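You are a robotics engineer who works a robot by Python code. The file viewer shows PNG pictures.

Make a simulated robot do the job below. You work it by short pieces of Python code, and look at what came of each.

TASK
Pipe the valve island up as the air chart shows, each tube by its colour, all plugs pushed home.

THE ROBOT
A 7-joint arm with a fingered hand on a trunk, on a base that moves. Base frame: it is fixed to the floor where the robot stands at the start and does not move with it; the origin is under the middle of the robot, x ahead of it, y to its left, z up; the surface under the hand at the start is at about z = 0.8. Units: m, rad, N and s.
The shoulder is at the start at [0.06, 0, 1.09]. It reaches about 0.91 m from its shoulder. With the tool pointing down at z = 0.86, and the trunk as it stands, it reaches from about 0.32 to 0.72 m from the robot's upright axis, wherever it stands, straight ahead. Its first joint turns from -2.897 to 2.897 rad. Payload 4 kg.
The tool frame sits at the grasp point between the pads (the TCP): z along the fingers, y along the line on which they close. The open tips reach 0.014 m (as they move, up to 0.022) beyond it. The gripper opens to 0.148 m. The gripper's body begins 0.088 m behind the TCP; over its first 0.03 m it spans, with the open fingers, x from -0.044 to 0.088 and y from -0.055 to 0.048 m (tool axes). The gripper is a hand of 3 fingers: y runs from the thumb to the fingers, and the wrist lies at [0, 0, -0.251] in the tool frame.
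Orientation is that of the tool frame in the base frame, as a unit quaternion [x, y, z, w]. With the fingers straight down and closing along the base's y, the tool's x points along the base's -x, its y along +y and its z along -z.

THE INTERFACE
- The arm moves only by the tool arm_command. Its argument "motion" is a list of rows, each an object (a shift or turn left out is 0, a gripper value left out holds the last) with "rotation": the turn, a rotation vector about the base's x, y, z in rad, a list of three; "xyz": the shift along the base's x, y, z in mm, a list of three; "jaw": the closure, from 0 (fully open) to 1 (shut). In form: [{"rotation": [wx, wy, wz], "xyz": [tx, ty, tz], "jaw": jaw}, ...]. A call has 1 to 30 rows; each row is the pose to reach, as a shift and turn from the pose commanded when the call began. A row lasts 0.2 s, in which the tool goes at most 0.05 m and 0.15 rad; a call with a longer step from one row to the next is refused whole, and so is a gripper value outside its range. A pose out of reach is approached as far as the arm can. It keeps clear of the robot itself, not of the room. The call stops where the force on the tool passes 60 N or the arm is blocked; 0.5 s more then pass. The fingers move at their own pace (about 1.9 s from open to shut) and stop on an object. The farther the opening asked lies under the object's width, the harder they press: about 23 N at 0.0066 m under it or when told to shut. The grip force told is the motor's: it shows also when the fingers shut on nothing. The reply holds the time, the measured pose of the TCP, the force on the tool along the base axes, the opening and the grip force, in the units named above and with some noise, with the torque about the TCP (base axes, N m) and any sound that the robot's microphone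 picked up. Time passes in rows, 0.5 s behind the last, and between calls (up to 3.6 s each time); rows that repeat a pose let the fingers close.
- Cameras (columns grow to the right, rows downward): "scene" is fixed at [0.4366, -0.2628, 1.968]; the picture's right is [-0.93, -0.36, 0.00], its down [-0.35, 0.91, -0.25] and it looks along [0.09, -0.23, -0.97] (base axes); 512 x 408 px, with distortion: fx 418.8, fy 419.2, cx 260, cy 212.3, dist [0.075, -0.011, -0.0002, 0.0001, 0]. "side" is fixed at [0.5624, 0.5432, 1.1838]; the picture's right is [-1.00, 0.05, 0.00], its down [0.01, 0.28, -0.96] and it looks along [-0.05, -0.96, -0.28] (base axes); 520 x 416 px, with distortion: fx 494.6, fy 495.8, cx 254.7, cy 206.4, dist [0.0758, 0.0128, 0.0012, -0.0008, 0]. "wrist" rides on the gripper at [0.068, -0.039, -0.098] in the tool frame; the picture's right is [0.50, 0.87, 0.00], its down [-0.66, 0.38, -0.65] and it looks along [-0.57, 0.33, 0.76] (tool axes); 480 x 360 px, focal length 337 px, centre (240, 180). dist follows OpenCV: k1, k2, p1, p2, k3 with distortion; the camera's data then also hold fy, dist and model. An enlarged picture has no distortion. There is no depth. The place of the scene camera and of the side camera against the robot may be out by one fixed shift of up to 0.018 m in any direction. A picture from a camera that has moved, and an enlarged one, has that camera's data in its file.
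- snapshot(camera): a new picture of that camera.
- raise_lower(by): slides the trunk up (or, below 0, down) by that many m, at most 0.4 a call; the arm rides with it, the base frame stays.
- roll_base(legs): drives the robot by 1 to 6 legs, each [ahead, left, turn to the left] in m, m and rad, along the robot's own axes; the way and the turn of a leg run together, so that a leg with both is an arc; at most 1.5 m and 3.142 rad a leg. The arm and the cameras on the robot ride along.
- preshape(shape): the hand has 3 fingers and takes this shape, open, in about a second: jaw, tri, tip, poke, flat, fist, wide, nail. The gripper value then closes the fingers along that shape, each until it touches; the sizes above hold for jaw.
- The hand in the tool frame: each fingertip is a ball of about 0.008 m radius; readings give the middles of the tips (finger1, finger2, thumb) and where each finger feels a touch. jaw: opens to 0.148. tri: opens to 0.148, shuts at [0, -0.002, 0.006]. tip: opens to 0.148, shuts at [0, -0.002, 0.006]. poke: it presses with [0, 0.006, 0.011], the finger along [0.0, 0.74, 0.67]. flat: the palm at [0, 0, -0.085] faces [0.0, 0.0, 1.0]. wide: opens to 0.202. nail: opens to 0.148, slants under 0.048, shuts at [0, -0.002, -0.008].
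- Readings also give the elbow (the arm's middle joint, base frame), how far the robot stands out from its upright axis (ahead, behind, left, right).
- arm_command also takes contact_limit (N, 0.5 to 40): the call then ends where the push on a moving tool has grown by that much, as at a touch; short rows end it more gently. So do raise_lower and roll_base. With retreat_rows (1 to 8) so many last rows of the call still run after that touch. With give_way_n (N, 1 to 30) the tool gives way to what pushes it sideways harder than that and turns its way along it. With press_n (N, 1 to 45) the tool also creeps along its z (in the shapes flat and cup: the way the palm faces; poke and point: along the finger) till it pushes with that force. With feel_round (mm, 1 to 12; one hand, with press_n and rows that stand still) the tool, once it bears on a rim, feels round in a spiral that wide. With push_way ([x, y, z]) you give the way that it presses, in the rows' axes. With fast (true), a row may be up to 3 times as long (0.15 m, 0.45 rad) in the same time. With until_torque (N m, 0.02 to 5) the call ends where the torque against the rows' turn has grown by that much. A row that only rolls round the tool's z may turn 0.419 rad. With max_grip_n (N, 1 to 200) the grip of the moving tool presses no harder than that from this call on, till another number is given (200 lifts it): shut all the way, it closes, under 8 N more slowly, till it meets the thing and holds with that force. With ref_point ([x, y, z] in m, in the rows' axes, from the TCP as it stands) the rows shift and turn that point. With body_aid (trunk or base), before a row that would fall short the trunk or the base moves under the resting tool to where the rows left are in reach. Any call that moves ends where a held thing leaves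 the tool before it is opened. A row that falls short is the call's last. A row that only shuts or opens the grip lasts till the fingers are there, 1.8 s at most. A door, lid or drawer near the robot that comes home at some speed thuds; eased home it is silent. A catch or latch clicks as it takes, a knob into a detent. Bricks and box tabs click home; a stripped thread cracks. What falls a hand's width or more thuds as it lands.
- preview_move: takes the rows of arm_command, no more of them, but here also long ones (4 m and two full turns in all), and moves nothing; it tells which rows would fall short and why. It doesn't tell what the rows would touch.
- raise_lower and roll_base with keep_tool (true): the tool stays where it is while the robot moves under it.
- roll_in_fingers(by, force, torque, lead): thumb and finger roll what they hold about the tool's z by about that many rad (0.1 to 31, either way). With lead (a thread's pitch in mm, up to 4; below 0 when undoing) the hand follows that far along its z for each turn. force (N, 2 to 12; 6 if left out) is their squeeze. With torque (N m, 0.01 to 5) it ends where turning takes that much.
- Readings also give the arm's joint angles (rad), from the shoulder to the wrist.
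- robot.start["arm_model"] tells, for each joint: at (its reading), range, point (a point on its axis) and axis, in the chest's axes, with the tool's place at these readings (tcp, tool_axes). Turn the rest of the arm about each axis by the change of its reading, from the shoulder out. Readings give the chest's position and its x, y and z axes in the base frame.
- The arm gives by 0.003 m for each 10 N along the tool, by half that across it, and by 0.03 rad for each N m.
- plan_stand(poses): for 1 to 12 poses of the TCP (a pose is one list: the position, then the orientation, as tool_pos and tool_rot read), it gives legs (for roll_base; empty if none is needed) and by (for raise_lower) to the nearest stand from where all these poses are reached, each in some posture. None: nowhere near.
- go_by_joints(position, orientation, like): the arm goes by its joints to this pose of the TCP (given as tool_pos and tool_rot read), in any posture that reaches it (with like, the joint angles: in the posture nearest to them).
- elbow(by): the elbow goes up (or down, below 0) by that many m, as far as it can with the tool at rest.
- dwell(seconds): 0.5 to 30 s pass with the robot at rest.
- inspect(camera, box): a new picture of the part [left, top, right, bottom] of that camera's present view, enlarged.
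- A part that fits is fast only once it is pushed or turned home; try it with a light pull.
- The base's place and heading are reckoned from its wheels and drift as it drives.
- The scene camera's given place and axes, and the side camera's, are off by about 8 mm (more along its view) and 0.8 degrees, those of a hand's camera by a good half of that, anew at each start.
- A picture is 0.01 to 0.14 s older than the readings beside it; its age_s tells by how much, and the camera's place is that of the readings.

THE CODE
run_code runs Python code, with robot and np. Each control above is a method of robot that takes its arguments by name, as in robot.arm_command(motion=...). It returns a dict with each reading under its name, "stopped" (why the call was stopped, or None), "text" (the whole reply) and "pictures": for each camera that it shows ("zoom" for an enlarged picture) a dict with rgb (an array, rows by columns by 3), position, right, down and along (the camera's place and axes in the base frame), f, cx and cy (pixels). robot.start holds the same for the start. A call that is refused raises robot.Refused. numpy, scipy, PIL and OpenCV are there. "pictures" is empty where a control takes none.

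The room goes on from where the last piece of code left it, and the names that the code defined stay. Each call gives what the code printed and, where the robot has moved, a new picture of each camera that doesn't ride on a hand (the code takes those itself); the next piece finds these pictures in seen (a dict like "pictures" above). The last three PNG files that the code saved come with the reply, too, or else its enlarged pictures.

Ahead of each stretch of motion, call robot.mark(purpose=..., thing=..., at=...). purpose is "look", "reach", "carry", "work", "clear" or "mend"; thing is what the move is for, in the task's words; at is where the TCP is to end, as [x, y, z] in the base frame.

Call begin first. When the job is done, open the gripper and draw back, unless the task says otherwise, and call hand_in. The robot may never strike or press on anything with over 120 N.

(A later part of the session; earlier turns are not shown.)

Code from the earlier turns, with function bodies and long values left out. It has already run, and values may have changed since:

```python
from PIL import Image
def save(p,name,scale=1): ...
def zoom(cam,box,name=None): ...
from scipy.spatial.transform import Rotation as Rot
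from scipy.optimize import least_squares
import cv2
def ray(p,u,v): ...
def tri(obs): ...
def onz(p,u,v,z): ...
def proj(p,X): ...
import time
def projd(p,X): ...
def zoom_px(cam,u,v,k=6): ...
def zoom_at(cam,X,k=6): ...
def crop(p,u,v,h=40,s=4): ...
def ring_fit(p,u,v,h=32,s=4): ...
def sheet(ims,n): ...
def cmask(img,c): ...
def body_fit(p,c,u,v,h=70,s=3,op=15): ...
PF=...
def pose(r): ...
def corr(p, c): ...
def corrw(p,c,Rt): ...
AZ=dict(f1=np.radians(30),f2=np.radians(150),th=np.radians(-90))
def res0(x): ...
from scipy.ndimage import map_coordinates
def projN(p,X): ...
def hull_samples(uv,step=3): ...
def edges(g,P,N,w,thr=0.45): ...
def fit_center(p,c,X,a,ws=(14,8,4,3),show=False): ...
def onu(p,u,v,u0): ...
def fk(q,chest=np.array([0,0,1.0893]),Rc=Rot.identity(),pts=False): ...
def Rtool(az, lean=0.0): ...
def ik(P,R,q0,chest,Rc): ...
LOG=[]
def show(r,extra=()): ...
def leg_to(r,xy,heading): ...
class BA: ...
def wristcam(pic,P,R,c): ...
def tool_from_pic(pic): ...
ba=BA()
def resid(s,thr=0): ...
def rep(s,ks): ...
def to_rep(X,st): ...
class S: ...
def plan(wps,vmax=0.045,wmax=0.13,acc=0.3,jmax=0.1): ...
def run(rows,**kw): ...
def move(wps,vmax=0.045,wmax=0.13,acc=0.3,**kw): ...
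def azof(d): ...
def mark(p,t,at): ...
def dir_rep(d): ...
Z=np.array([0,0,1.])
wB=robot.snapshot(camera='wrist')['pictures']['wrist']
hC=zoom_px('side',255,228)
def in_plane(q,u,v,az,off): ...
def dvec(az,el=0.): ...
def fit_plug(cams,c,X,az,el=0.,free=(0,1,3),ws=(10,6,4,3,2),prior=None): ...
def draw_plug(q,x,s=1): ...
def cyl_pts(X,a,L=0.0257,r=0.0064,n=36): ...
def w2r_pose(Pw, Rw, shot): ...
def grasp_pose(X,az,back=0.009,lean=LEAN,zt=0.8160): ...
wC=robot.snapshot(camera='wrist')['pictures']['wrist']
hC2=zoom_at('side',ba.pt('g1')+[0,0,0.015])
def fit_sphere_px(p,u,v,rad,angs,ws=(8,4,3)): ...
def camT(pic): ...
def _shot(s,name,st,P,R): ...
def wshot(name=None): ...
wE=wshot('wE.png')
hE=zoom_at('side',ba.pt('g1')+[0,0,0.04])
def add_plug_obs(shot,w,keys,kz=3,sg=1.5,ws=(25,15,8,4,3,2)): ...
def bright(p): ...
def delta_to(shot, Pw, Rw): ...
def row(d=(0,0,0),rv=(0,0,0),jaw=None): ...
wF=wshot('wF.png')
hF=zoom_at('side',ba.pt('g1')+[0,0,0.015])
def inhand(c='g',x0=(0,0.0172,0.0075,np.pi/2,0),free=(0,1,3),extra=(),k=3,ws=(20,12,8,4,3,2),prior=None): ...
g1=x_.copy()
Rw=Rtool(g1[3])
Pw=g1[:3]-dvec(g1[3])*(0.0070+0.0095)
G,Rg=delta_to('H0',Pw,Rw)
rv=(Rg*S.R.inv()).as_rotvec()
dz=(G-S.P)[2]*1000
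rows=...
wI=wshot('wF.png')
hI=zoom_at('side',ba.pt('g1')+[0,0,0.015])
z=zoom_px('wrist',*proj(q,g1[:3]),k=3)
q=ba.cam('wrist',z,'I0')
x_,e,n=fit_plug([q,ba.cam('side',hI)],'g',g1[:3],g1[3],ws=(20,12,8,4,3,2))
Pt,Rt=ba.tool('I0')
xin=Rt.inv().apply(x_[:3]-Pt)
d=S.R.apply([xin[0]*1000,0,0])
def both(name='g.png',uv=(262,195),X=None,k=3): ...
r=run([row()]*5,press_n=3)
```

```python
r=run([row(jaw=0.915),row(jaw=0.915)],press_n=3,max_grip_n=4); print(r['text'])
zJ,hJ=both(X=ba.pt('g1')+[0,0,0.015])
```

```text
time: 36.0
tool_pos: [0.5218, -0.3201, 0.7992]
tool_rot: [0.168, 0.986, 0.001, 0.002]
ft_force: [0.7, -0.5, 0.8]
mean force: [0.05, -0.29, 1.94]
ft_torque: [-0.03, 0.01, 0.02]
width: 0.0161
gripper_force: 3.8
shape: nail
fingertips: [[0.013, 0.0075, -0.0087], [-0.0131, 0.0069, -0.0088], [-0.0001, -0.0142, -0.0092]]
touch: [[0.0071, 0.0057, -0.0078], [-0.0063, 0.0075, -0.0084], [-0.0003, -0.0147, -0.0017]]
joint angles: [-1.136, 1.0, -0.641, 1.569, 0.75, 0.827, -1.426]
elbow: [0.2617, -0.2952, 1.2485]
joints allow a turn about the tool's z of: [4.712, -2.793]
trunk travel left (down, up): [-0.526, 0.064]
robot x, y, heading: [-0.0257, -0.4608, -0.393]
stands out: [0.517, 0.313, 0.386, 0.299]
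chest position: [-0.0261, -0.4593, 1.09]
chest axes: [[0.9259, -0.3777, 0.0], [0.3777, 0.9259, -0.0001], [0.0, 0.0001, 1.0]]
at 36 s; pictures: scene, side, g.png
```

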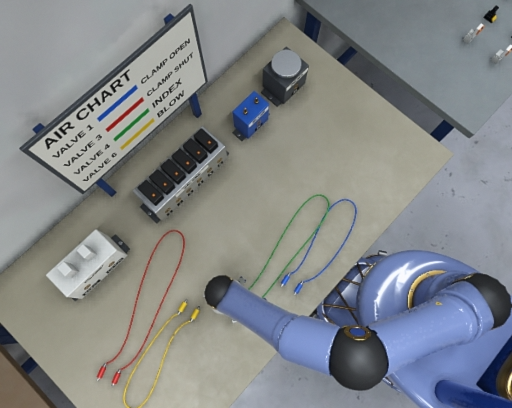

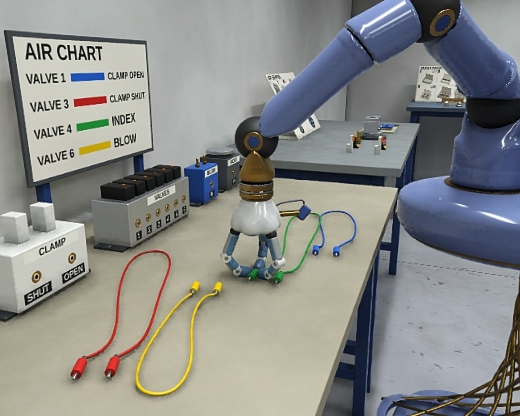

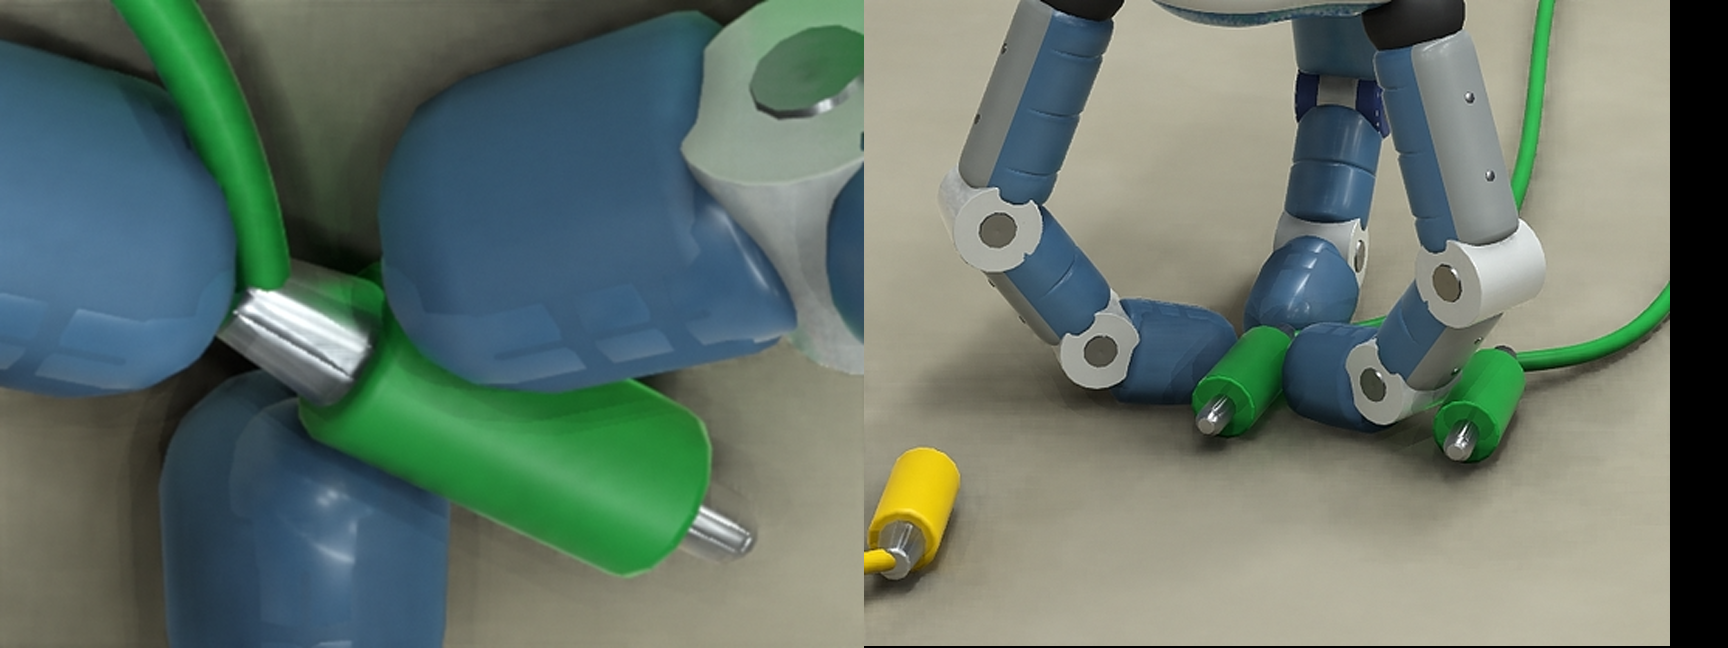

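```python
mark('carry','green tube plug',S.P+Z*0.024)
r=run([row([0,0,8]),row([0,0,16]),row([0,0,24])]); print(r['text'])
wK=wshot(); zK,hK=both(X=ba.pt('g1')+[0,0,0.03])
```

```text
time: 37.2
tool_pos: [0.5232, -0.3202, 0.8227]
tool_rot: [0.168, 0.986, 0.001, 0.002]
ft_force: [-1.3, -0.1, 0.8]
ft_torque: [0.0, -0.02, -0.02]
width: 0.0153
gripper_force: 4.4
shape: nail
fingertips: [[0.013, 0.0075, -0.0087], [-0.0131, 0.0069, -0.0088], [-0.0001, -0.0142, -0.0092]]
touch: [[0.006, 0.0059, -0.0077], [-0.0065, 0.0071, -0.0081], -]
joint angles: [-1.147, 0.955, -0.66, 1.574, 0.717, 0.864, -1.407]
elbow: [0.2534, -0.2991, 1.2637]
joints allow a turn about the tool's z of: [4.712, -2.793]
trunk travel left (down, up): [-0.526, 0.064]
robot x, y, heading: [-0.0257, -0.4607, -0.393]
stands out: [0.517, 0.313, 0.385, 0.299]
chest position: [-0.026, -0.4593, 1.0901]
chest axes: [[0.9259, -0.3777, 0.0], [0.3777, 0.9259, -0.0002], [0.0001, 0.0001, 1.0]]
at 37 s; pictures: scene, side, g.png
```

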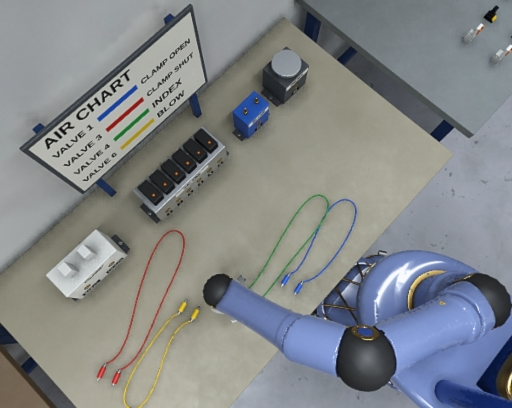

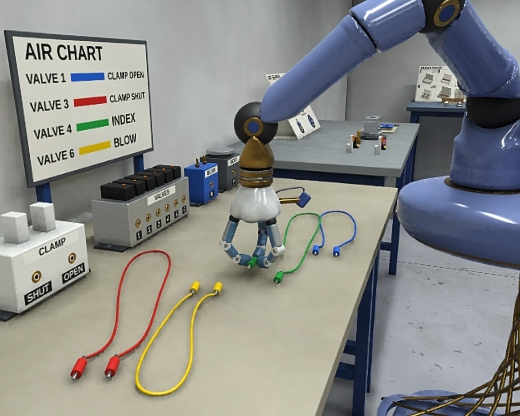

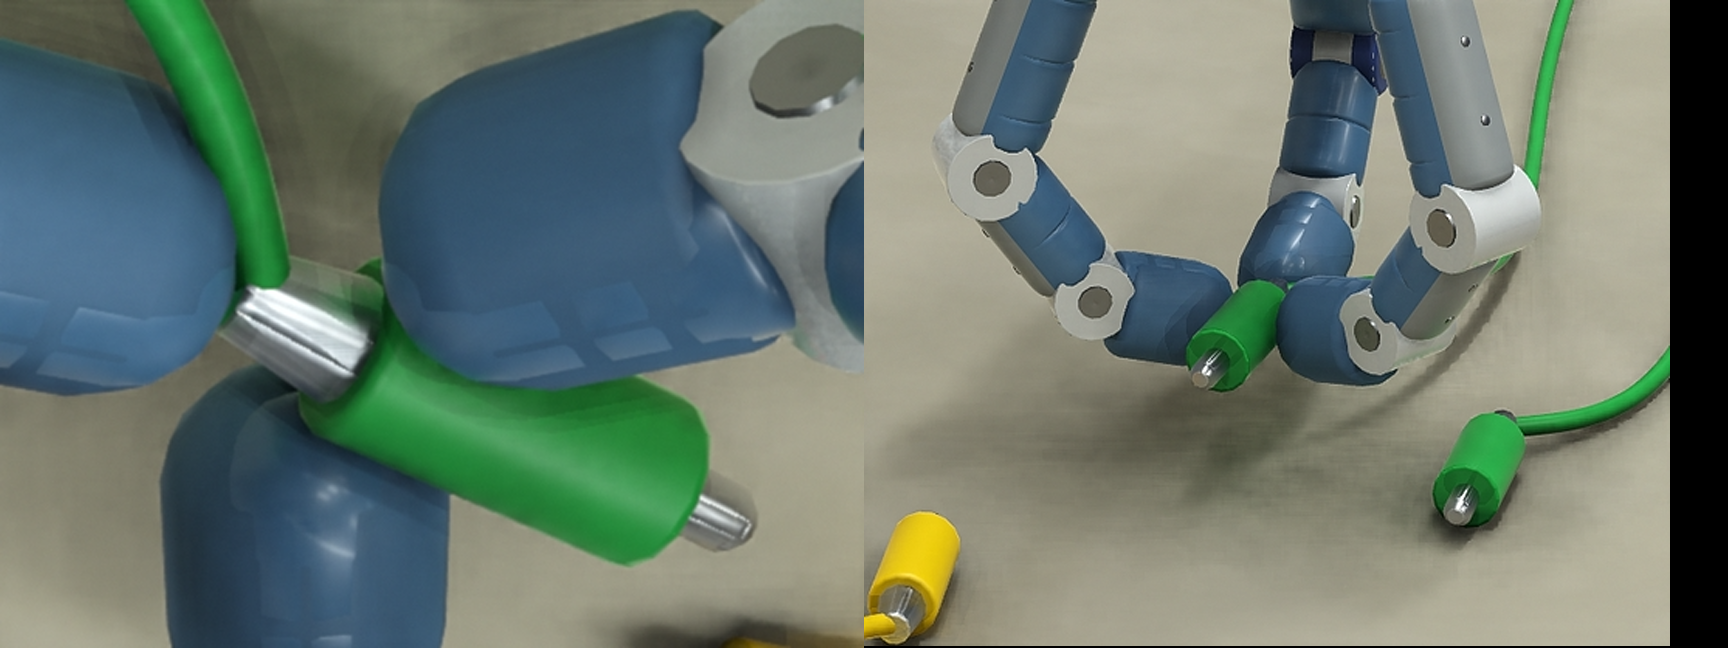

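```python
def q_in_tool(q,shot):
    Pt,Rt=ba.tool(shot); o=dict(q); o['position']=Rt.inv().apply(q['position']-Pt)
    for a in ('right','down','along'): o[a]=Rt.inv().apply(q[a])
    return o
ba.shot('K0','A',*tool_from_pic(wK)); add_plug_obs('K0',wK,('y1','y2')); print(ba.solve(free=['n_K0']),ba.p['n_K0'])
qs=q_in_tool(ba.cam('side',hK),'K0'); qw=camT(zK)
x0=np.array([0,0.0155,-0.008,np.pi/2,0])
xk,e,n=fit_plug([qw,qs],'g',x0[:3],x0[3],0,free=(0,1,2,3,4),ws=(20,12,8,4,3,2)); print(xk[:3]*1000,np.degrees(xk[3:]),e,n)
xk2,e,n=fit_plug([qw],'g',xk[:3],xk[3],xk[4],free=(0,1,2,3,4),ws=(4,3,2)); print(xk2[:3]*1000,np.degrees(xk2[3:]),e,n)
Image.fromarray(sheet([draw_plug(qw,xk,2),draw_plug(qs,xk,1.7)],2)).save('g.png')
```

```text
y1 [0.0019 0.0018 0.    ] -98.5 0.22 104
y2 [0.0014 0.0019 0.    ] -100.0 0.62 91
(np.float64(21.31422672132643), 257) [-0.0001 -0.001  -0.0009 -0.0003  0.0004 -0.0003]
[-2.0092 16.4735 -8.0474] [91.3622  1.105 ] 0.6635667225208368 87
[-2.0357 16.4776 -8.0482] [91.3664  1.1046] 0.6261229629415277 74
at 37 s; pictures: g.png
```

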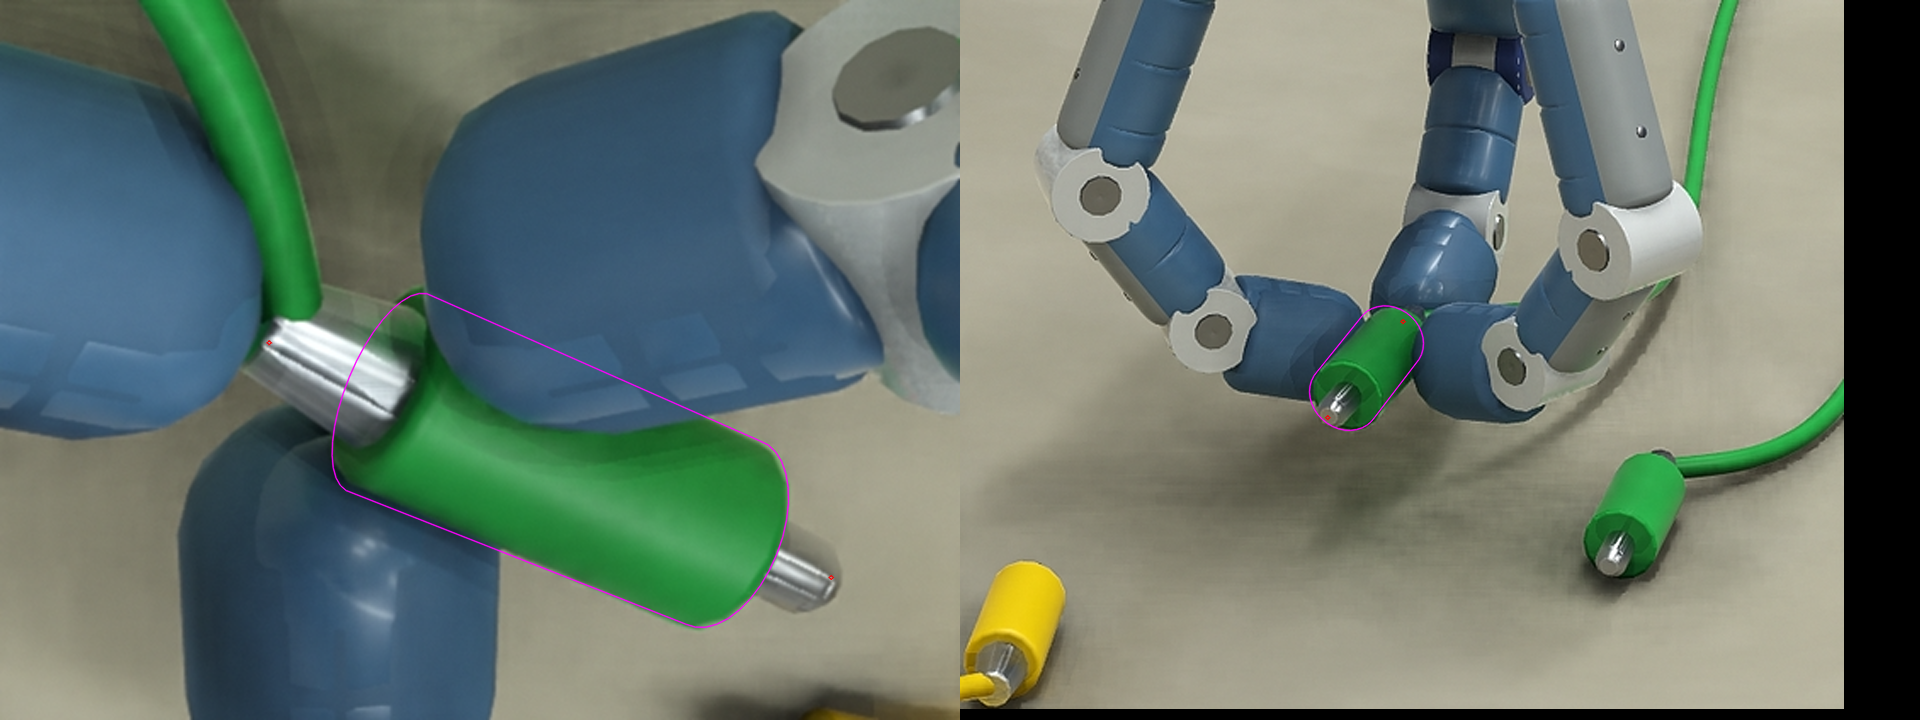

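```python
def faceUV():
    a=ba.p['face'][0]; return a,dvec(a),dvec(a+np.pi/2)
AZF,U,V=faceUV()
def rep_pose(Pw,Rw):
    Rs,t=ba.T(S.st); return Rs.inv().apply(Pw-t),Rs.inv()*Rw
tipT=np.array([-0.0015,0.038,-0.008]); yawT=np.radians(2.0)
Rw=Rtool(AZF+yawT,np.radians(10))
print(Rw.apply(dvec(np.pi/2+yawT)),U)
Pw=ba.pt('index')-U*0.014-Rw.apply(tipT)
Pe,Re=delta_to('K0',Pw,Rw); Ur=dir_rep(U); Vr=dir_rep(V)
Rm=Rtool(np.radians(20),np.radians(4))
wps=[(S.P+[0.0,-0.02,0.04],Rot.from_euler('z',-0.1)*S.R),([0.50,-0.62,0.885],Rm),(Pe-Ur*0.045+Vr*0.02+Z*0.01,Re),(Pe,Re)]
rows=plan(wps,vmax=0.035,wmax=0.12,acc=0.25); print(len(rows),Pe,rep_pose(Pw,Rw)[0]); print(robot.preview_move(motion=rows)['text'])
```

```text
[ 0.9084 -0.3803  0.1735] [ 0.9226 -0.3857  0.    ]
23 [ 0.5073 -0.9388  0.8371] [ 0.5072 -0.9386  0.8362]
every row is in reach
fingertips at the last pose, as now bent (base frame): [[0.517, -0.928, 0.846], [0.508, -0.952, 0.846], [0.493, -0.933, 0.843]]
at 37 s; pictures: scene, side
```

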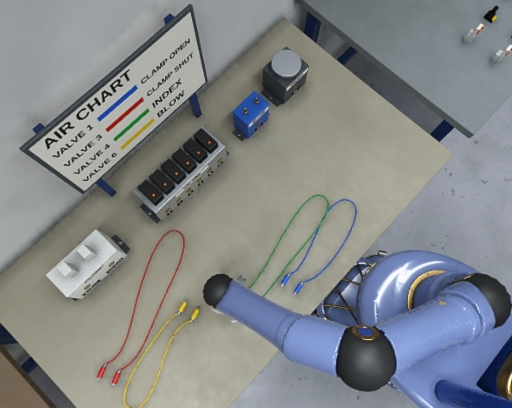

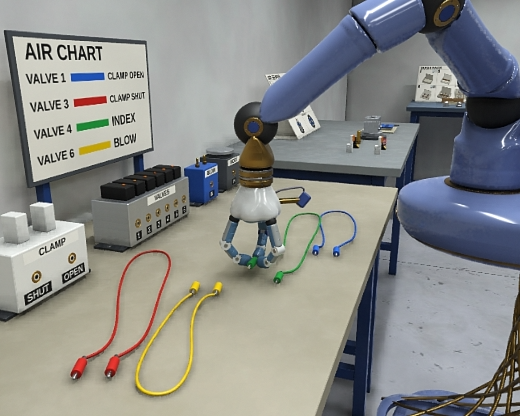

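```python
mark('carry','green tube plug to INDEX',Pe)
r=run(rows); print(r['text'])
wL=wshot('wF.png'); zL,hL=both(uv=(300,215),X=ba.pt('index')-U*0.02+Z*0.01,k=2.5)
```

```text
time: 41.7
tool_pos: [0.4734, -0.8717, 0.8523]
tool_rot: [0.817, 0.57, 0.05, 0.069]
ft_force: [0.0, 0.1, -0.2]
ft_torque: [0.01, 0.02, 0.01]
width: 0.0117
gripper_force: 0.1
shape: nail
fingertips: [[0.0127, 0.0083, -0.0079], [-0.0133, 0.0064, -0.0082], [-0.0001, -0.0134, -0.0081]]
touch: [[0.0058, 0.0074, -0.0062], [-0.0056, 0.0076, -0.0069], -]
joint angles: [-0.157, 1.08, -0.899, 1.407, 1.059, 0.993, -1.021]
elbow: [0.3228, -0.578, 1.229]
joints allow a turn about the tool's z of: [4.014, -3.142]
trunk travel left (down, up): [-0.526, 0.064]
robot x, y, heading: [-0.0258, -0.4605, -0.393]
stands out: [0.655, 0.313, 0.33, 0.299]
chest position: [-0.0261, -0.4591, 1.0904]
chest axes: [[0.926, -0.3776, 0.0], [0.3776, 0.926, -0.0001], [0.0, 0.0001, 1.0]]
stopped in row 21: the held thing left the tool; the commanded pose is now the measured one
at 42 s; pictures: scene, side, wF.png, g.png
```

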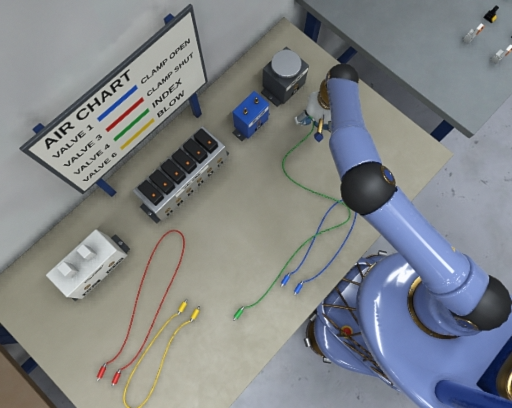

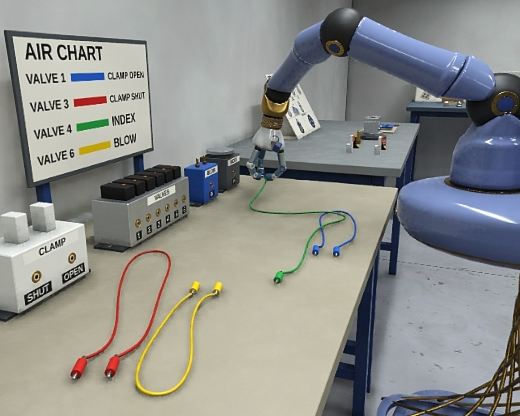

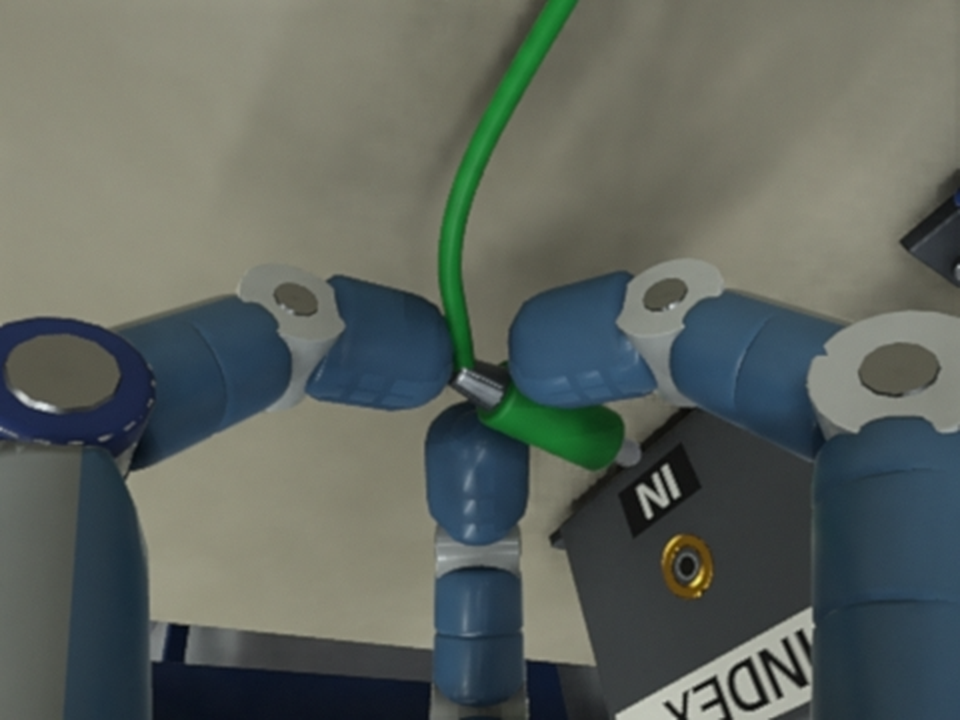

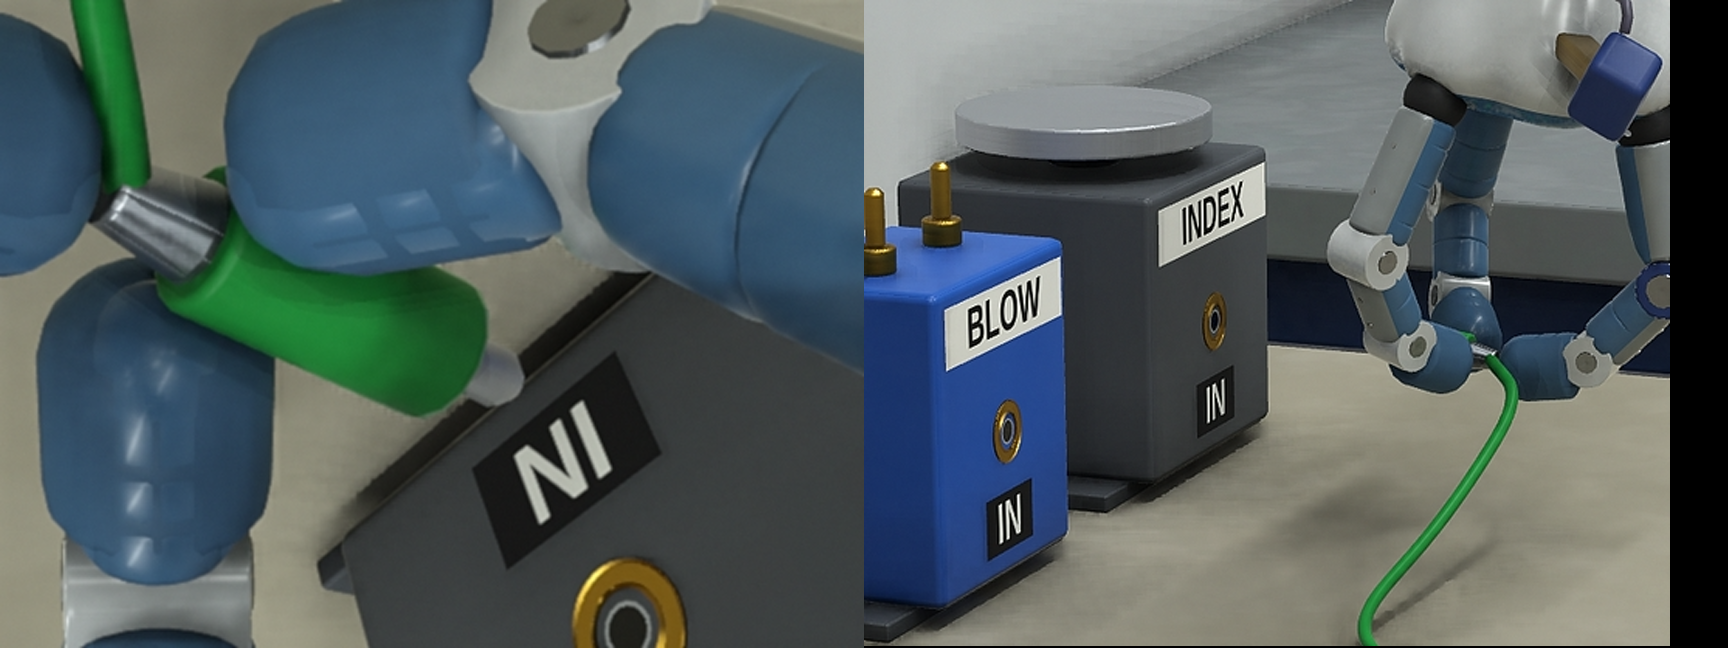

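```python
zL2=zoom_px('wrist',262,195,k=3)
A_=np.asarray(zK['rgb']).astype(float); B_=np.asarray(zL2['rgb']).astype(float)
im=np.asarray(zL2['rgb']).copy(); im=cv2.resize(im,None,fx=2.5,fy=2.5,interpolation=cv2.INTER_CUBIC)
for zz,col in ((zJ,(255,255,0)),(zK,(255,0,255))):
    m=(cv2.resize(cmask(zz['rgb'],'g'),None,fx=2.5,fy=2.5,interpolation=cv2.INTER_CUBIC)>0.45).astype(np.uint8)
    cv2.drawContours(im,cv2.findContours(m,cv2.RETR_LIST,cv2.CHAIN_APPROX_NONE)[0],-1,col,1)
Image.fromarray(im).save('g.png')
```

```text
at 42 s; pictures: g.png
```

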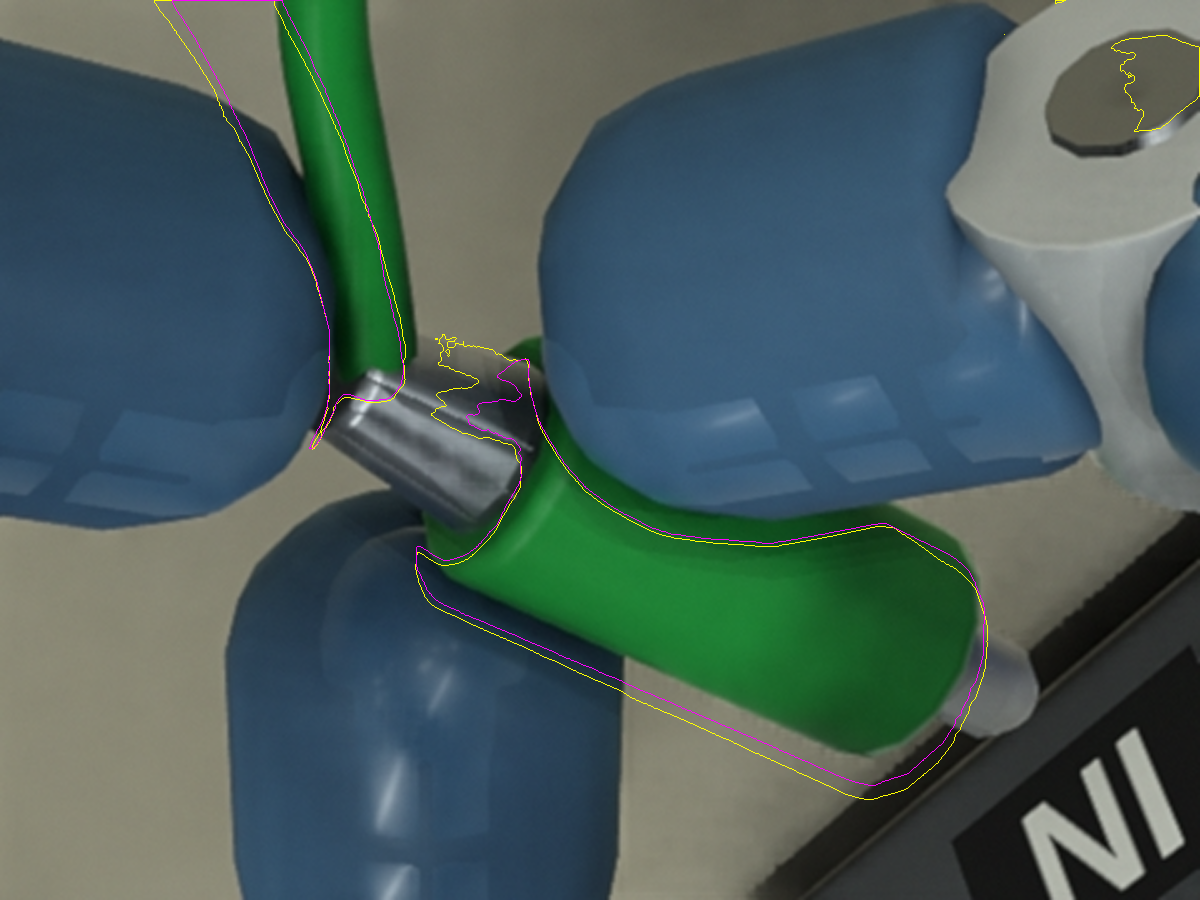

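```python
def chroma(img,c):
    f=np.asarray(img).astype(float); return cmask(f,c)
def fit_in(q,c,x0,free,prior=None,ws=(20,12,8,4,3,2),extra=None,ret=False):
    x=np.array(x0,float); x00=x.copy(); free=list(free); g=cv2.GaussianBlur(cmask(q['rgb'],c),(0,0),0.7); rgb=np.asarray(q['rgb'])
    for w in ws:
        P,N=hull_samples(projN(q,cyl_pts(x[:3],dvec(x[3],x[4]))),2); s_=np.arange(-w,w+.01,0.25); E=[];NN=[]
        ax=proj(q,x[:3]+0.01*dvec(x[3],x[4]))-proj(q,x[:3]); ax/=np.linalg.norm(ax); c0=proj(q,x[:3]); half=np.max((P-c0)@ax)
        for p,n in zip(P,N):
            if not(4<p[0]<rgb.shape[1]-5 and 4<p[1]<rgb.shape[0]-5): continue
            t=(p-c0)@ax/half; side=n@[-ax[1],ax[0]]
            if n@ax<-0.35: continue                      # rear end: cone and finger 1 in the way
            if side<-0.3 and t<0.55: continue            # upper edge lies behind finger 1
            if n@ax>0.88: continue                       # the pin's root
            pr=map_coordinates(g,[p[1]+s_*n[1],p[0]+s_*n[0]],order=1,mode='nearest'); dv=-np.gradient(pr)
            i=np.argmax(dv*np.exp(-0.5*(s_/(w*0.9))**2))
            if dv[i]<0.015: continue
            lo_,hi_=max(0,i-5),min(len(s_),i+6); ww=np.maximum(dv[lo_:hi_],0)**2; e=p+n*(s_[lo_:hi_]@ww/ww.sum())
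            o=np.clip(np.round(e+4*n).astype(int),0,[rgb.shape[1]-1,rgb.shape[0]-1]); col=rgb[o[1],o[0]].astype(float)
            if side<-0.1 and col[2]-col[0]>0.25*col.mean(): continue
            E.append(e); NN.append(n)
        E=np.array(E); NN=np.array(NN)
        def f(y):
            xx=x.copy(); xx[free]=y; out=[(E*NN).sum(1)-(projN(q,cyl_pts(xx[:3],dvec(xx[3],xx[4]),*BODY))@NN.T).max(0)]
            if prior is not None: out.append((xx-x00)[free]/np.array(prior)[free]*2)
            if extra is not None: out.append(extra(xx))
            return np.concatenate(out)
        s=least_squares(f,x[free],loss='soft_l1',f_scale=0.7,x_scale=np.array([.001,.001,.001,.03,.03])[free]); x[free]=s.x
    print('in hand',np.round(x[:3]*1000,2),np.round(np.degrees(x[3:]),1),'res',round(float(np.median(abs(s.fun))),2),len(E),'tip',np.round((x[:3]+0.022*dvec(x[3],x[4]))*1000,2))
    im=draw_plug(q,x,2)
    for e in E: cv2.circle(im,(int(round(e[0]*2+.5)),int(round(e[1]*2+.5))),1,(255,255,0),-1)
    return x,im
BODY=(0.0257,0.0064)
xJ,imJ=fit_in(camT(zJ),'g',[0,0.0155,-0.0078,np.pi/2,0],(0,1,3))
xK,imK=fit_in(camT(zK),'g',xJ,(1,2,4))
xL,imL=fit_in(camT(zL2),'g',xJ,(1,2,4))
xL2,_=fit_in(camT(zL2),'g',xJ,(0,1,2,3,4),prior=[.0003,.002,.003,.03,.1])
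Image.fromarray(sheet([imJ,imL],2)).save('g.png')
ba.shot('L0','A',*tool_from_pic(wL)); q=ba.cam('wrist',wL,'L0'); zp=zoom_px('wrist',343,283,k=4); o,d=ray(wL,343,283)
c,ax,im=ring_fit(zp,*proj(zp,o+d),h=85,s=2); q=ba.cam('wrist',zp,'L0'); print(c,proj(q,ba.pt('index')),ax,np.array(ax)*((ba.pt('index')-q['position'])@q['along'])/q['f'])
Image.fromarray(im).save('rings.png')
```

```text
in hand [-2.74 16.92 -7.8 ] [90.6  0. ] res 1.05 126 tip [-2.98 38.92 -7.8 ]
in hand [-2.74 16.97 -7.06] [90.6  0.1] res 0.77 128 tip [-2.98 38.96 -7.02]
in hand [-2.74 16.59 -5.19] [90.6  0.4] res 0.92 119 tip [-2.98 38.59 -5.04]
in hand [-2.24 16.12 -5.74] [90.7  0.5] res 0.95 119 tip [-2.51 38.11 -5.55]
(243.10203552246094, 180.6278305053711) [213.6139 177.7591] (102.64049530029297, 131.11880493164062) [0.0156 0.02  ]
at 42 s; pictures: g.png, rings.png
```

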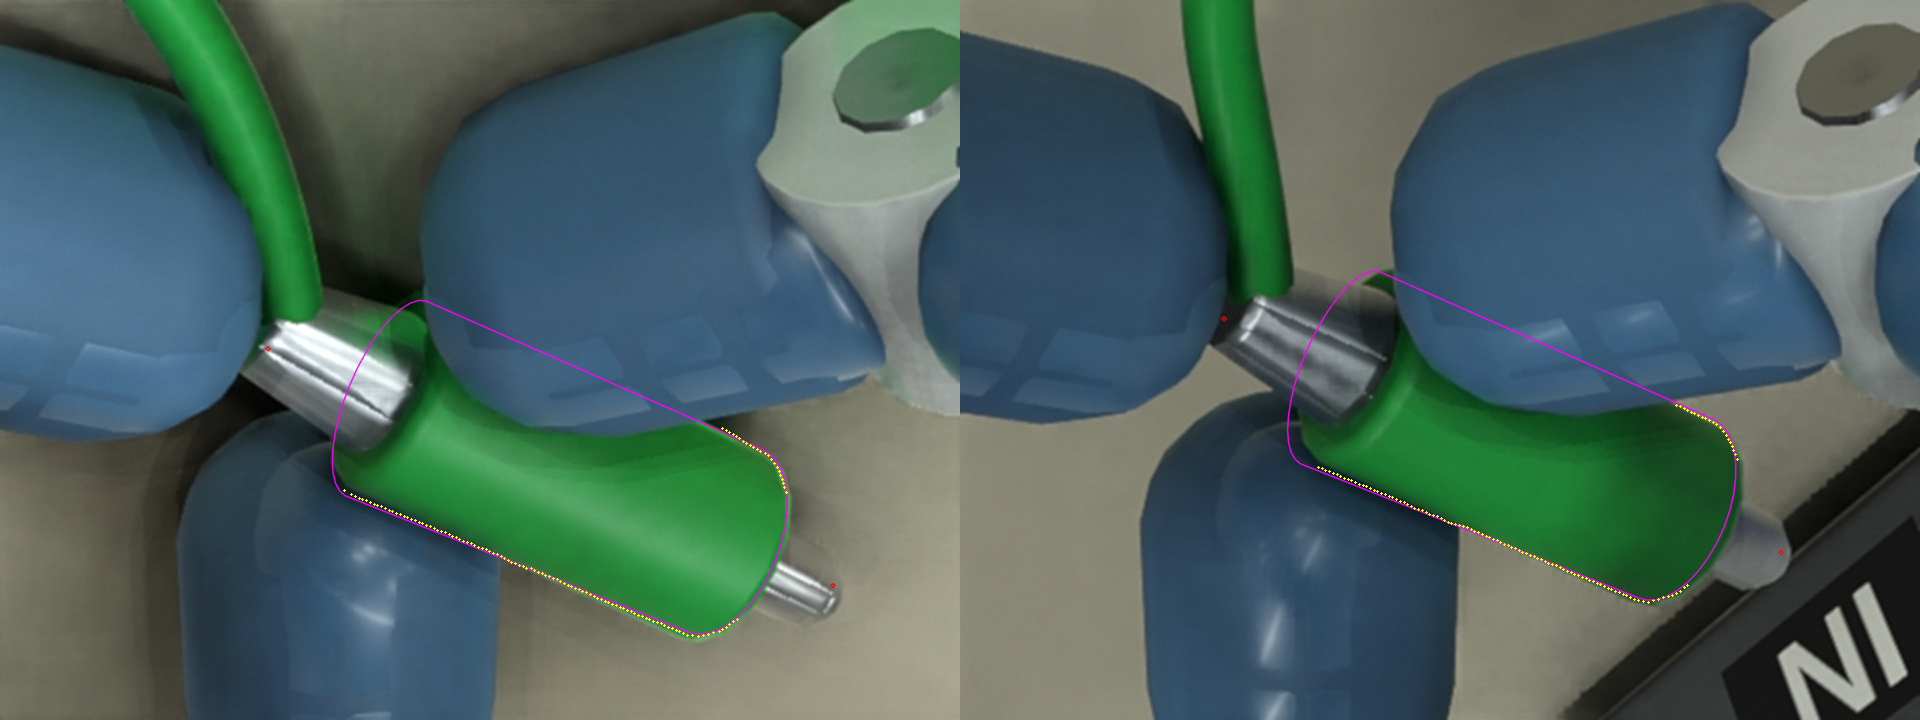

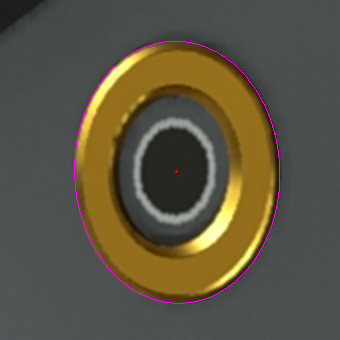

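```python
ba.obs.append(('index','wrist',zp,*c,1.5,'L0'))
ba.add('wdisc',[0.0095,0.0085],[0.002,0.002]); DISC=[]
def disc_X(p,shot,f,j,sgn):
    az=AZ[f]; e=np.array([np.cos(az),np.sin(az),0]); n=np.array([-np.sin(az),np.cos(az),0]); v=p['j_'+shot]
    return e*v[2*j]+Z*v[2*j+1]+n*sgn*p['wdisc'][j]
def disc_res(p):
    out=[]; cache={}
    for shot,cam,pic,f,j,sgn,u,v,sg in DISC:
        if shot not in cache: cache[shot]=ba.tool(shot,p)
        P,R=cache[shot]
        if id(pic) not in cache: cache[id(pic)]=corr(pic,p[cam]) if cam!='wrist' else wristcam(pic,P,R,p['wrist'])
        out.append((proj(cache[id(pic)],P+R.apply(disc_X(p,shot,f,j,sgn)))-[u,v])/sg)
    return np.concatenate(out)
ba.extra=[disc_res]
un=lambda uv,s,off=0:((uv[0]-off+.5)/s-.5,(uv[1]+.5)/s-.5)
for shot,pic,s,off,pts in [('B0',hC,2,0,[(207,382),(297,574),(753,426),(686,609)]),('C0',hC2,2,0,[(222,140),(301,335),(751,192),(685,377)]),('E0',hE,2,0,[(154,131),(279,302),(791,194),(701,346)]),
    ('F0',hF,2,0,[(215,199),(300,387),(739,255),(675,429)]),('I0',hI,2,0,[(136,246),(256,414),(761,319),(673,466)]),('K0',hK,1.7,960,[(1099,195),(1211,330),(1593,250),(1512,366)])]:
    ba.add('j_'+shot,[0.055,-0.043,0.038,-0.013],0.02)
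    for (f,j,sgn),uv in zip([('f2',0,-1),('f2',1,-1),('f1',0,1),('f1',1,1)],pts): DISC.append((shot,'side',pic,f,j,sgn,*un(uv,s,off),1.0))
for shot,pic,s,dist,mid in [('B0',wB,2,(678,268),(858,375)),('C0',wC,2,(675,266),(854,374)),('E0',wE,2,(716,278),None),('F0',wF,2,(670,270),(846,376)),('I0',wI,2,(706,283),None),('L0',wL,2,(665,294),(900,370))]:
    DISC.append((shot,'wrist',pic,'f1',1,-1,*un(dist,s),1.0))
    if mid: DISC.append((shot,'wrist',pic,'f1',0,-1,*un(mid,s),1.5))
DISC.append(('K0','wrist',zK,'f1',1,-1,*un((898,80),2),3.0))
ba.add('j_L0',[0.055,-0.043,0.038,-0.013],0.02)
DISC+= [('L0','side',hL,'f1',0,-1,*un((1386,262),1.55,864),0.8),('L0','side',hL,'f1',1,-1,*un((1417,350),1.55,864),0.8)]
# the cover spheres are only a rough guide now
ba.tips=[t_[:5]+(t_[5]*2,t_[6]) for t_ in ba.tips]
t=time.time(); print(ba.solve(),time.time()-t); resid(ba,1.2)
print(np.round(disc_res(ba.p).reshape(-1,2),1).T)
rep(ba,[k for k in ba.p if k not in PF])
```

```text
(np.float64(28.598187352348482), 369) 22.310124397277832
[[-0.  -0.7  0.2  0.6  0.4  0.3  0.  -0.3  0.  -1.4  0.1  1.2  0.4  0.2  0.1 -0.2 -0.2  0.6 -0.2 -0.2 -0.1  0.8 -0.1 -0.8 -0.9 -0.2  0.7  0.3 -2.4  0.2  0.4
   0.6 -0.4  0.2  1.2  0.2 -0.1]
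 [-0.3  0.1  0.3  0.2 -0.1  0.4  0.2  0.   0.3 -0.1 -0.3  0.2  0.4 -0.1 -0.1  0.   0.3  0.2 -0.3 -0.4  0.   0.1 -0.  -0.4  0.9  0.1  0.4 -0.   0.9 -0.2  0.2
  -0.5 -0.9  0.2 -1.   0.3 -0.9]]
scene [-0.0075 -0.0105 -0.0076 -0.0067  0.006  -0.0028] [0.0034 0.0022 0.0018 0.0017 0.003  0.0028]
side [-0.0065 -0.0091 -0.0055  0.0028 -0.0005  0.0069] [0.0026 0.0019 0.0011 0.0006 0.0009 0.0028]
wrist [ 0.0046 -0.001   0.0022 -0.0028  0.0033 -0.0013] [0.0003 0.0003 0.0009 0.0016 0.0017 0.002 ]
tip [ 0.0022 -0.0032] [0.0004 0.0007]
face [-0.3932  0.8771  0.8517] [0.0029 0.0014 0.0009]
pv [ 0.1474  0.0673 -0.1327 -0.1727 -0.2127 -0.2527 -0.2927 -0.3326 -0.4928 -0.6527] [0.0019 0.0019 0.0018 0.0018 0.0018 0.0018 0.0018 0.0018 0.0019 0.0019]
zplug [0.8079] [0.0009]
n_s0 [ 0.0001  0.0001  0.0004 -0.0002  0.0013 -0.0001] [0.0009 0.0009 0.0007 0.0016 0.0015 0.0019]
st_A [0.0004 0.0127 0.0087] [0.0012 0.0017 0.0026]
n_A0 [ 0.0016  0.0001  0.0004 -0.0002 -0.0008 -0.0004] [0.001  0.0008 0.0007 0.0016 0.0015 0.0015]
n_B0 [-0.0001  0.0008  0.0009  0.0007  0.0005  0.0005] [0.0004 0.0004 0.0004 0.002  0.0015 0.0015]
n_C0 [-0.0003  0.0001 -0.0004 -0.0001  0.0006  0.0006] [0.0004 0.0004 0.0004 0.0019 0.0016 0.0015]
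n_E0 [ 0.0007 -0.0002  0.0002  0.     -0.0003  0.0006] [0.0004 0.0004 0.0004 0.0019 0.0016 0.0016]
n_F0 [-0.0007 -0.0003  0.0004  0.0003 -0.0006  0.0002] [0.0004 0.0004 0.0004 0.0019 0.0016 0.0015]
n_H0 [ 0.0001  0.0009  0.0004  0.0002 -0.      0.0002] [0.0004 0.0004 0.0005 0.002  0.0019 0.0016]
n_I0 [ 0.0001 -0.0003 -0.0009 -0.0004 -0.0005 -0.0004] [0.0004 0.0004 0.0004 0.002  0.0017 0.0019]
n_K0 [ 0.     -0.0004 -0.0005 -0.0001 -0.0004 -0.0004] [0.0004 0.0004 0.0004 0.002  0.0017 0.0019]
n_L0 [-0.0013 -0.0007 -0.0009 -0.0002  0.0001 -0.001 ] [0.0008 0.0008 0.0005 0.0018 0.0019 0.002 ]
wdisc [0.0091 0.0085] [0.0003 0.0002]
j_B0 [ 0.0518 -0.0424  0.0389 -0.0113] [0.0002 0.0009 0.0002 0.0009]
j_C0 [ 0.0517 -0.0421  0.0391 -0.0106] [0.0002 0.0009 0.0002 0.0009]
j_E0 [ 0.0605 -0.0453  0.0427 -0.0168] [0.0003 0.0009 0.0003 0.0009]
j_F0 [ 0.0509 -0.0421  0.0381 -0.0107] [0.0002 0.0009 0.0002 0.0009]
j_I0 [ 0.0601 -0.0458  0.0421 -0.0169] [0.0003 0.0009 0.0002 0.0009]
j_K0 [ 0.0562 -0.0432  0.0362 -0.0159] [0.0003 0.0009 0.0002 0.0009]
j_L0 [ 0.0555 -0.0438  0.0362 -0.0151] [0.0003 0.0009 0.0003 0.0009]
at 42 s; pictures: none, as the robot has not moved
```

```python
AZF,U,V=faceUV()
qs=q_in_tool(ba.cam('side',hK),'K0'); qw=camT(zK)
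# pin tip (middle of its end face) in both pictures
o=[(qs,*un((1329,416),1.7,960)),(qw,*un((820,585),2))]
print('pin tip K',tri(o)[0]*1000,tri(o)[1])
def side_edges(q,c,x,w=5):
    g=cv2.GaussianBlur(cmask(q['rgb'],c),(0,0),0.7); P,N=hull_samples(projN(q,cyl_pts(x[:3],dvec(x[3],x[4]))),2); s_=np.arange(-w,w+.01,0.25); E=[];NN=[]
    for p,n in zip(P,N):
        pr=map_coordinates(g,[p[1]+s_*n[1],p[0]+s_*n[0]],order=1); dv=-np.gradient(pr); i=np.argmax(dv)
        if dv[i]>0.03: E.append(p+n*s_[i]); NN.append(n)
    return np.array(E),np.array(NN)
x=xK.copy()
for it in range(3):
    E,NN=side_edges(qs,'g',x,w=(8,4,3)[it])
    x,im=fit_in(qw,'g',x,(0,1,2,3,4),ws=(6,3),extra=lambda xx:(E*NN).sum(1)-(projN(qs,cyl_pts(xx[:3],dvec(xx[3],xx[4])))@NN.T).max(0))
xK=x.copy(); im2=draw_plug(qs,x,3)[300:900,500:1100].copy()
xL,imL=fit_in(camT(zL2),'g',xK,(1,2,4))
Image.fromarray(sheet([im,im2],2)).save('g.png')
Pt,Rt=ba.tool('L0'); T_=Pt+Rt.apply(xL[:3]+0.022*dvec(xL[3],xL[4])); d=ba.pt('index')-T_; print(d@U,d@V,d[2], Rt.apply(dvec(xL[3],xL[4]))@np.c_[U,V,Z])
```

```text
pin tip K [-2.1276 37.8466 -8.1865] [0.3, 0.3]
in hand [-2.27 17.09 -7.07] [90.6  0.1] res 1.13 128 tip [-2.48 39.09 -7.02]
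in hand [-1.71 16.26 -7.62] [88.5 -2.7] res 0.9 128 tip [-1.14 38.23 -8.64]
in hand [-1.72 16.24 -7.63] [88.5 -2.7] res 0.87 128 tip [-1.15 38.21 -8.65]
in hand [-1.72 16.04 -5.77] [88.5 -2.4] res 0.67 117 tip [-1.15 38.01 -6.7 ]
0.07123809575534261 -0.04840310477838763 -0.012596582838565795 [0.9755 0.076  0.2063]
at 42 s; pictures: g.png
```

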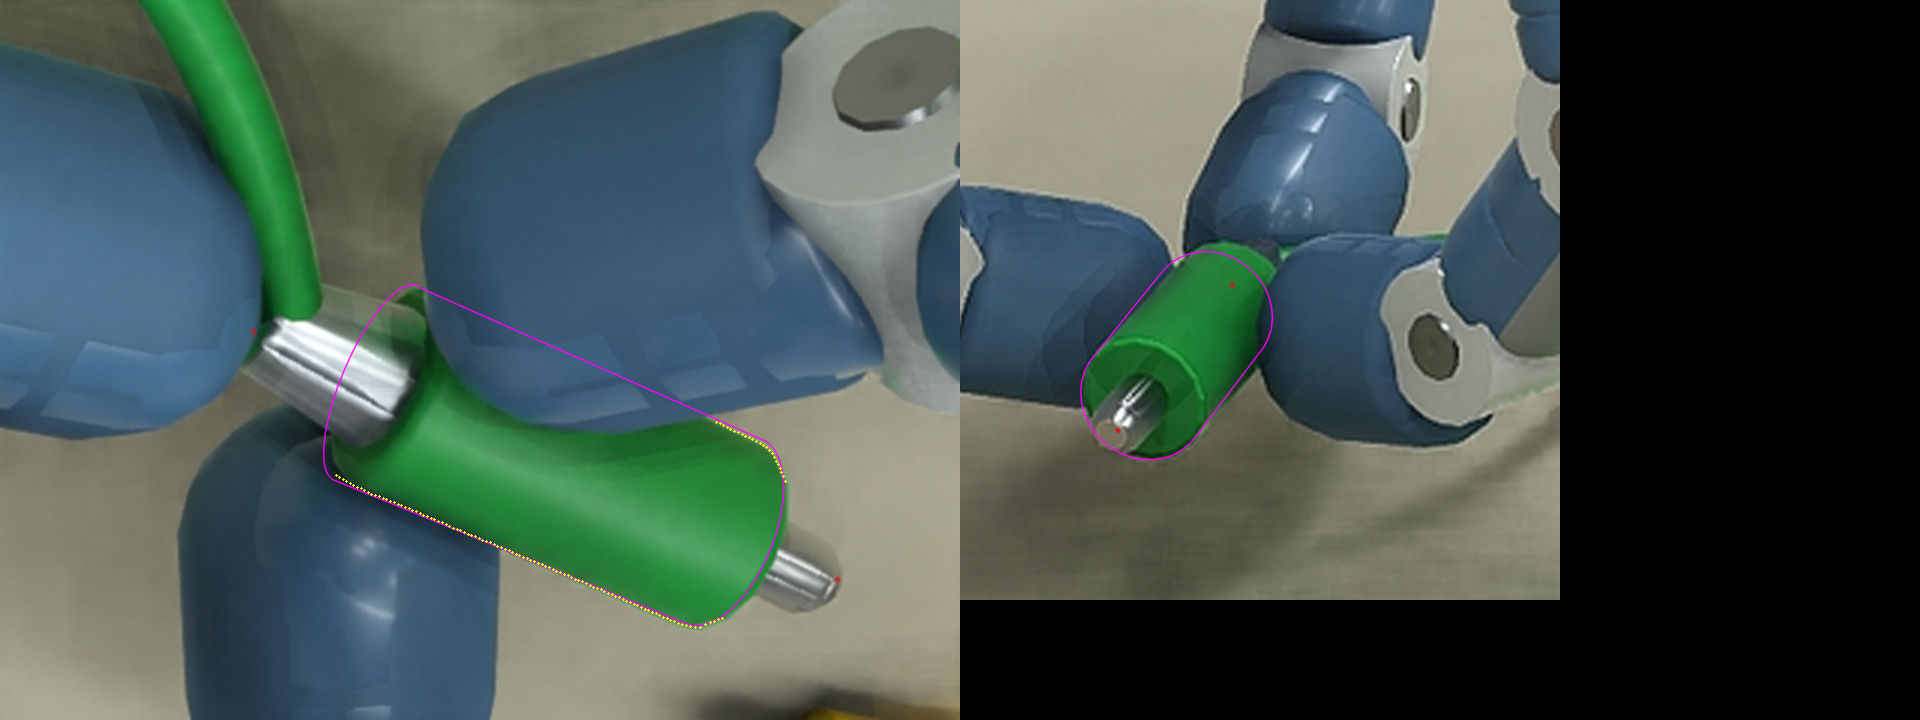

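```python
tipT=np.array([-0.0017,0.0378,-0.0056])
Rw=Rtool(AZF,np.radians(9)); Pw=ba.pt('index')-U*0.0035-Rw.apply(tipT)
# the stop made the commanded pose the (true) measured one
S.P,S.R=tool_from_pic(wL)
Pe,Re=delta_to('L0',Pw,Rw); Ur=dir_rep(U); Vr=dir_rep(V)
rows=plan([(Pe-Ur*0.02+Vr*0.005+Z*0.002,Re),(Pe,Re)],vmax=0.03,acc=0.34)
for q_ in rows: q_['jaw']=0.94
print(len(rows))
mark('carry','green tube plug to INDEX',Pe)
r=run(rows,max_grip_n=3); print(r['text'])
wM=wshot(); zM,hM=both(uv=(285,215),X=ba.pt('index')-U*0.02+Z*0.01,k=3)
```

```text
5
time: 43.6
tool_pos: [0.518, -0.9399, 0.8395]
tool_rot: [0.83, 0.552, 0.046, 0.065]
ft_force: [0.2, -1.0, -0.6]
ft_torque: [-0.04, -0.01, 0.02]
width: 0.0114
gripper_force: 3.1
shape: nail
fingertips: [[0.0115, 0.0072, -0.0084], [-0.0126, 0.0053, -0.0075], [-0.0007, -0.0125, -0.0073]]
touch: [[0.0055, 0.0067, -0.0072], [-0.0076, 0.0066, -0.007], [-0.0011, -0.0062, -0.0083]]
joint angles: [0.063, 1.316, -0.916, 0.848, 1.044, 1.176, -0.761]
elbow: [0.3141, -0.6517, 1.1568]
joints allow a turn about the tool's z of: [3.665, -2.443]
trunk travel left (down, up): [-0.526, 0.064]
robot x, y, heading: [-0.0257, -0.4607, -0.393]
stands out: [0.721, 0.313, 0.33, 0.303]
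chest position: [-0.0252, -0.4603, 1.0922]
chest axes: [[0.9259, -0.3777, -0.0001], [0.3777, 0.9259, 0.0], [0.0001, 0.0, 1.0]]
at 44 s; pictures: scene, side, g.png
```

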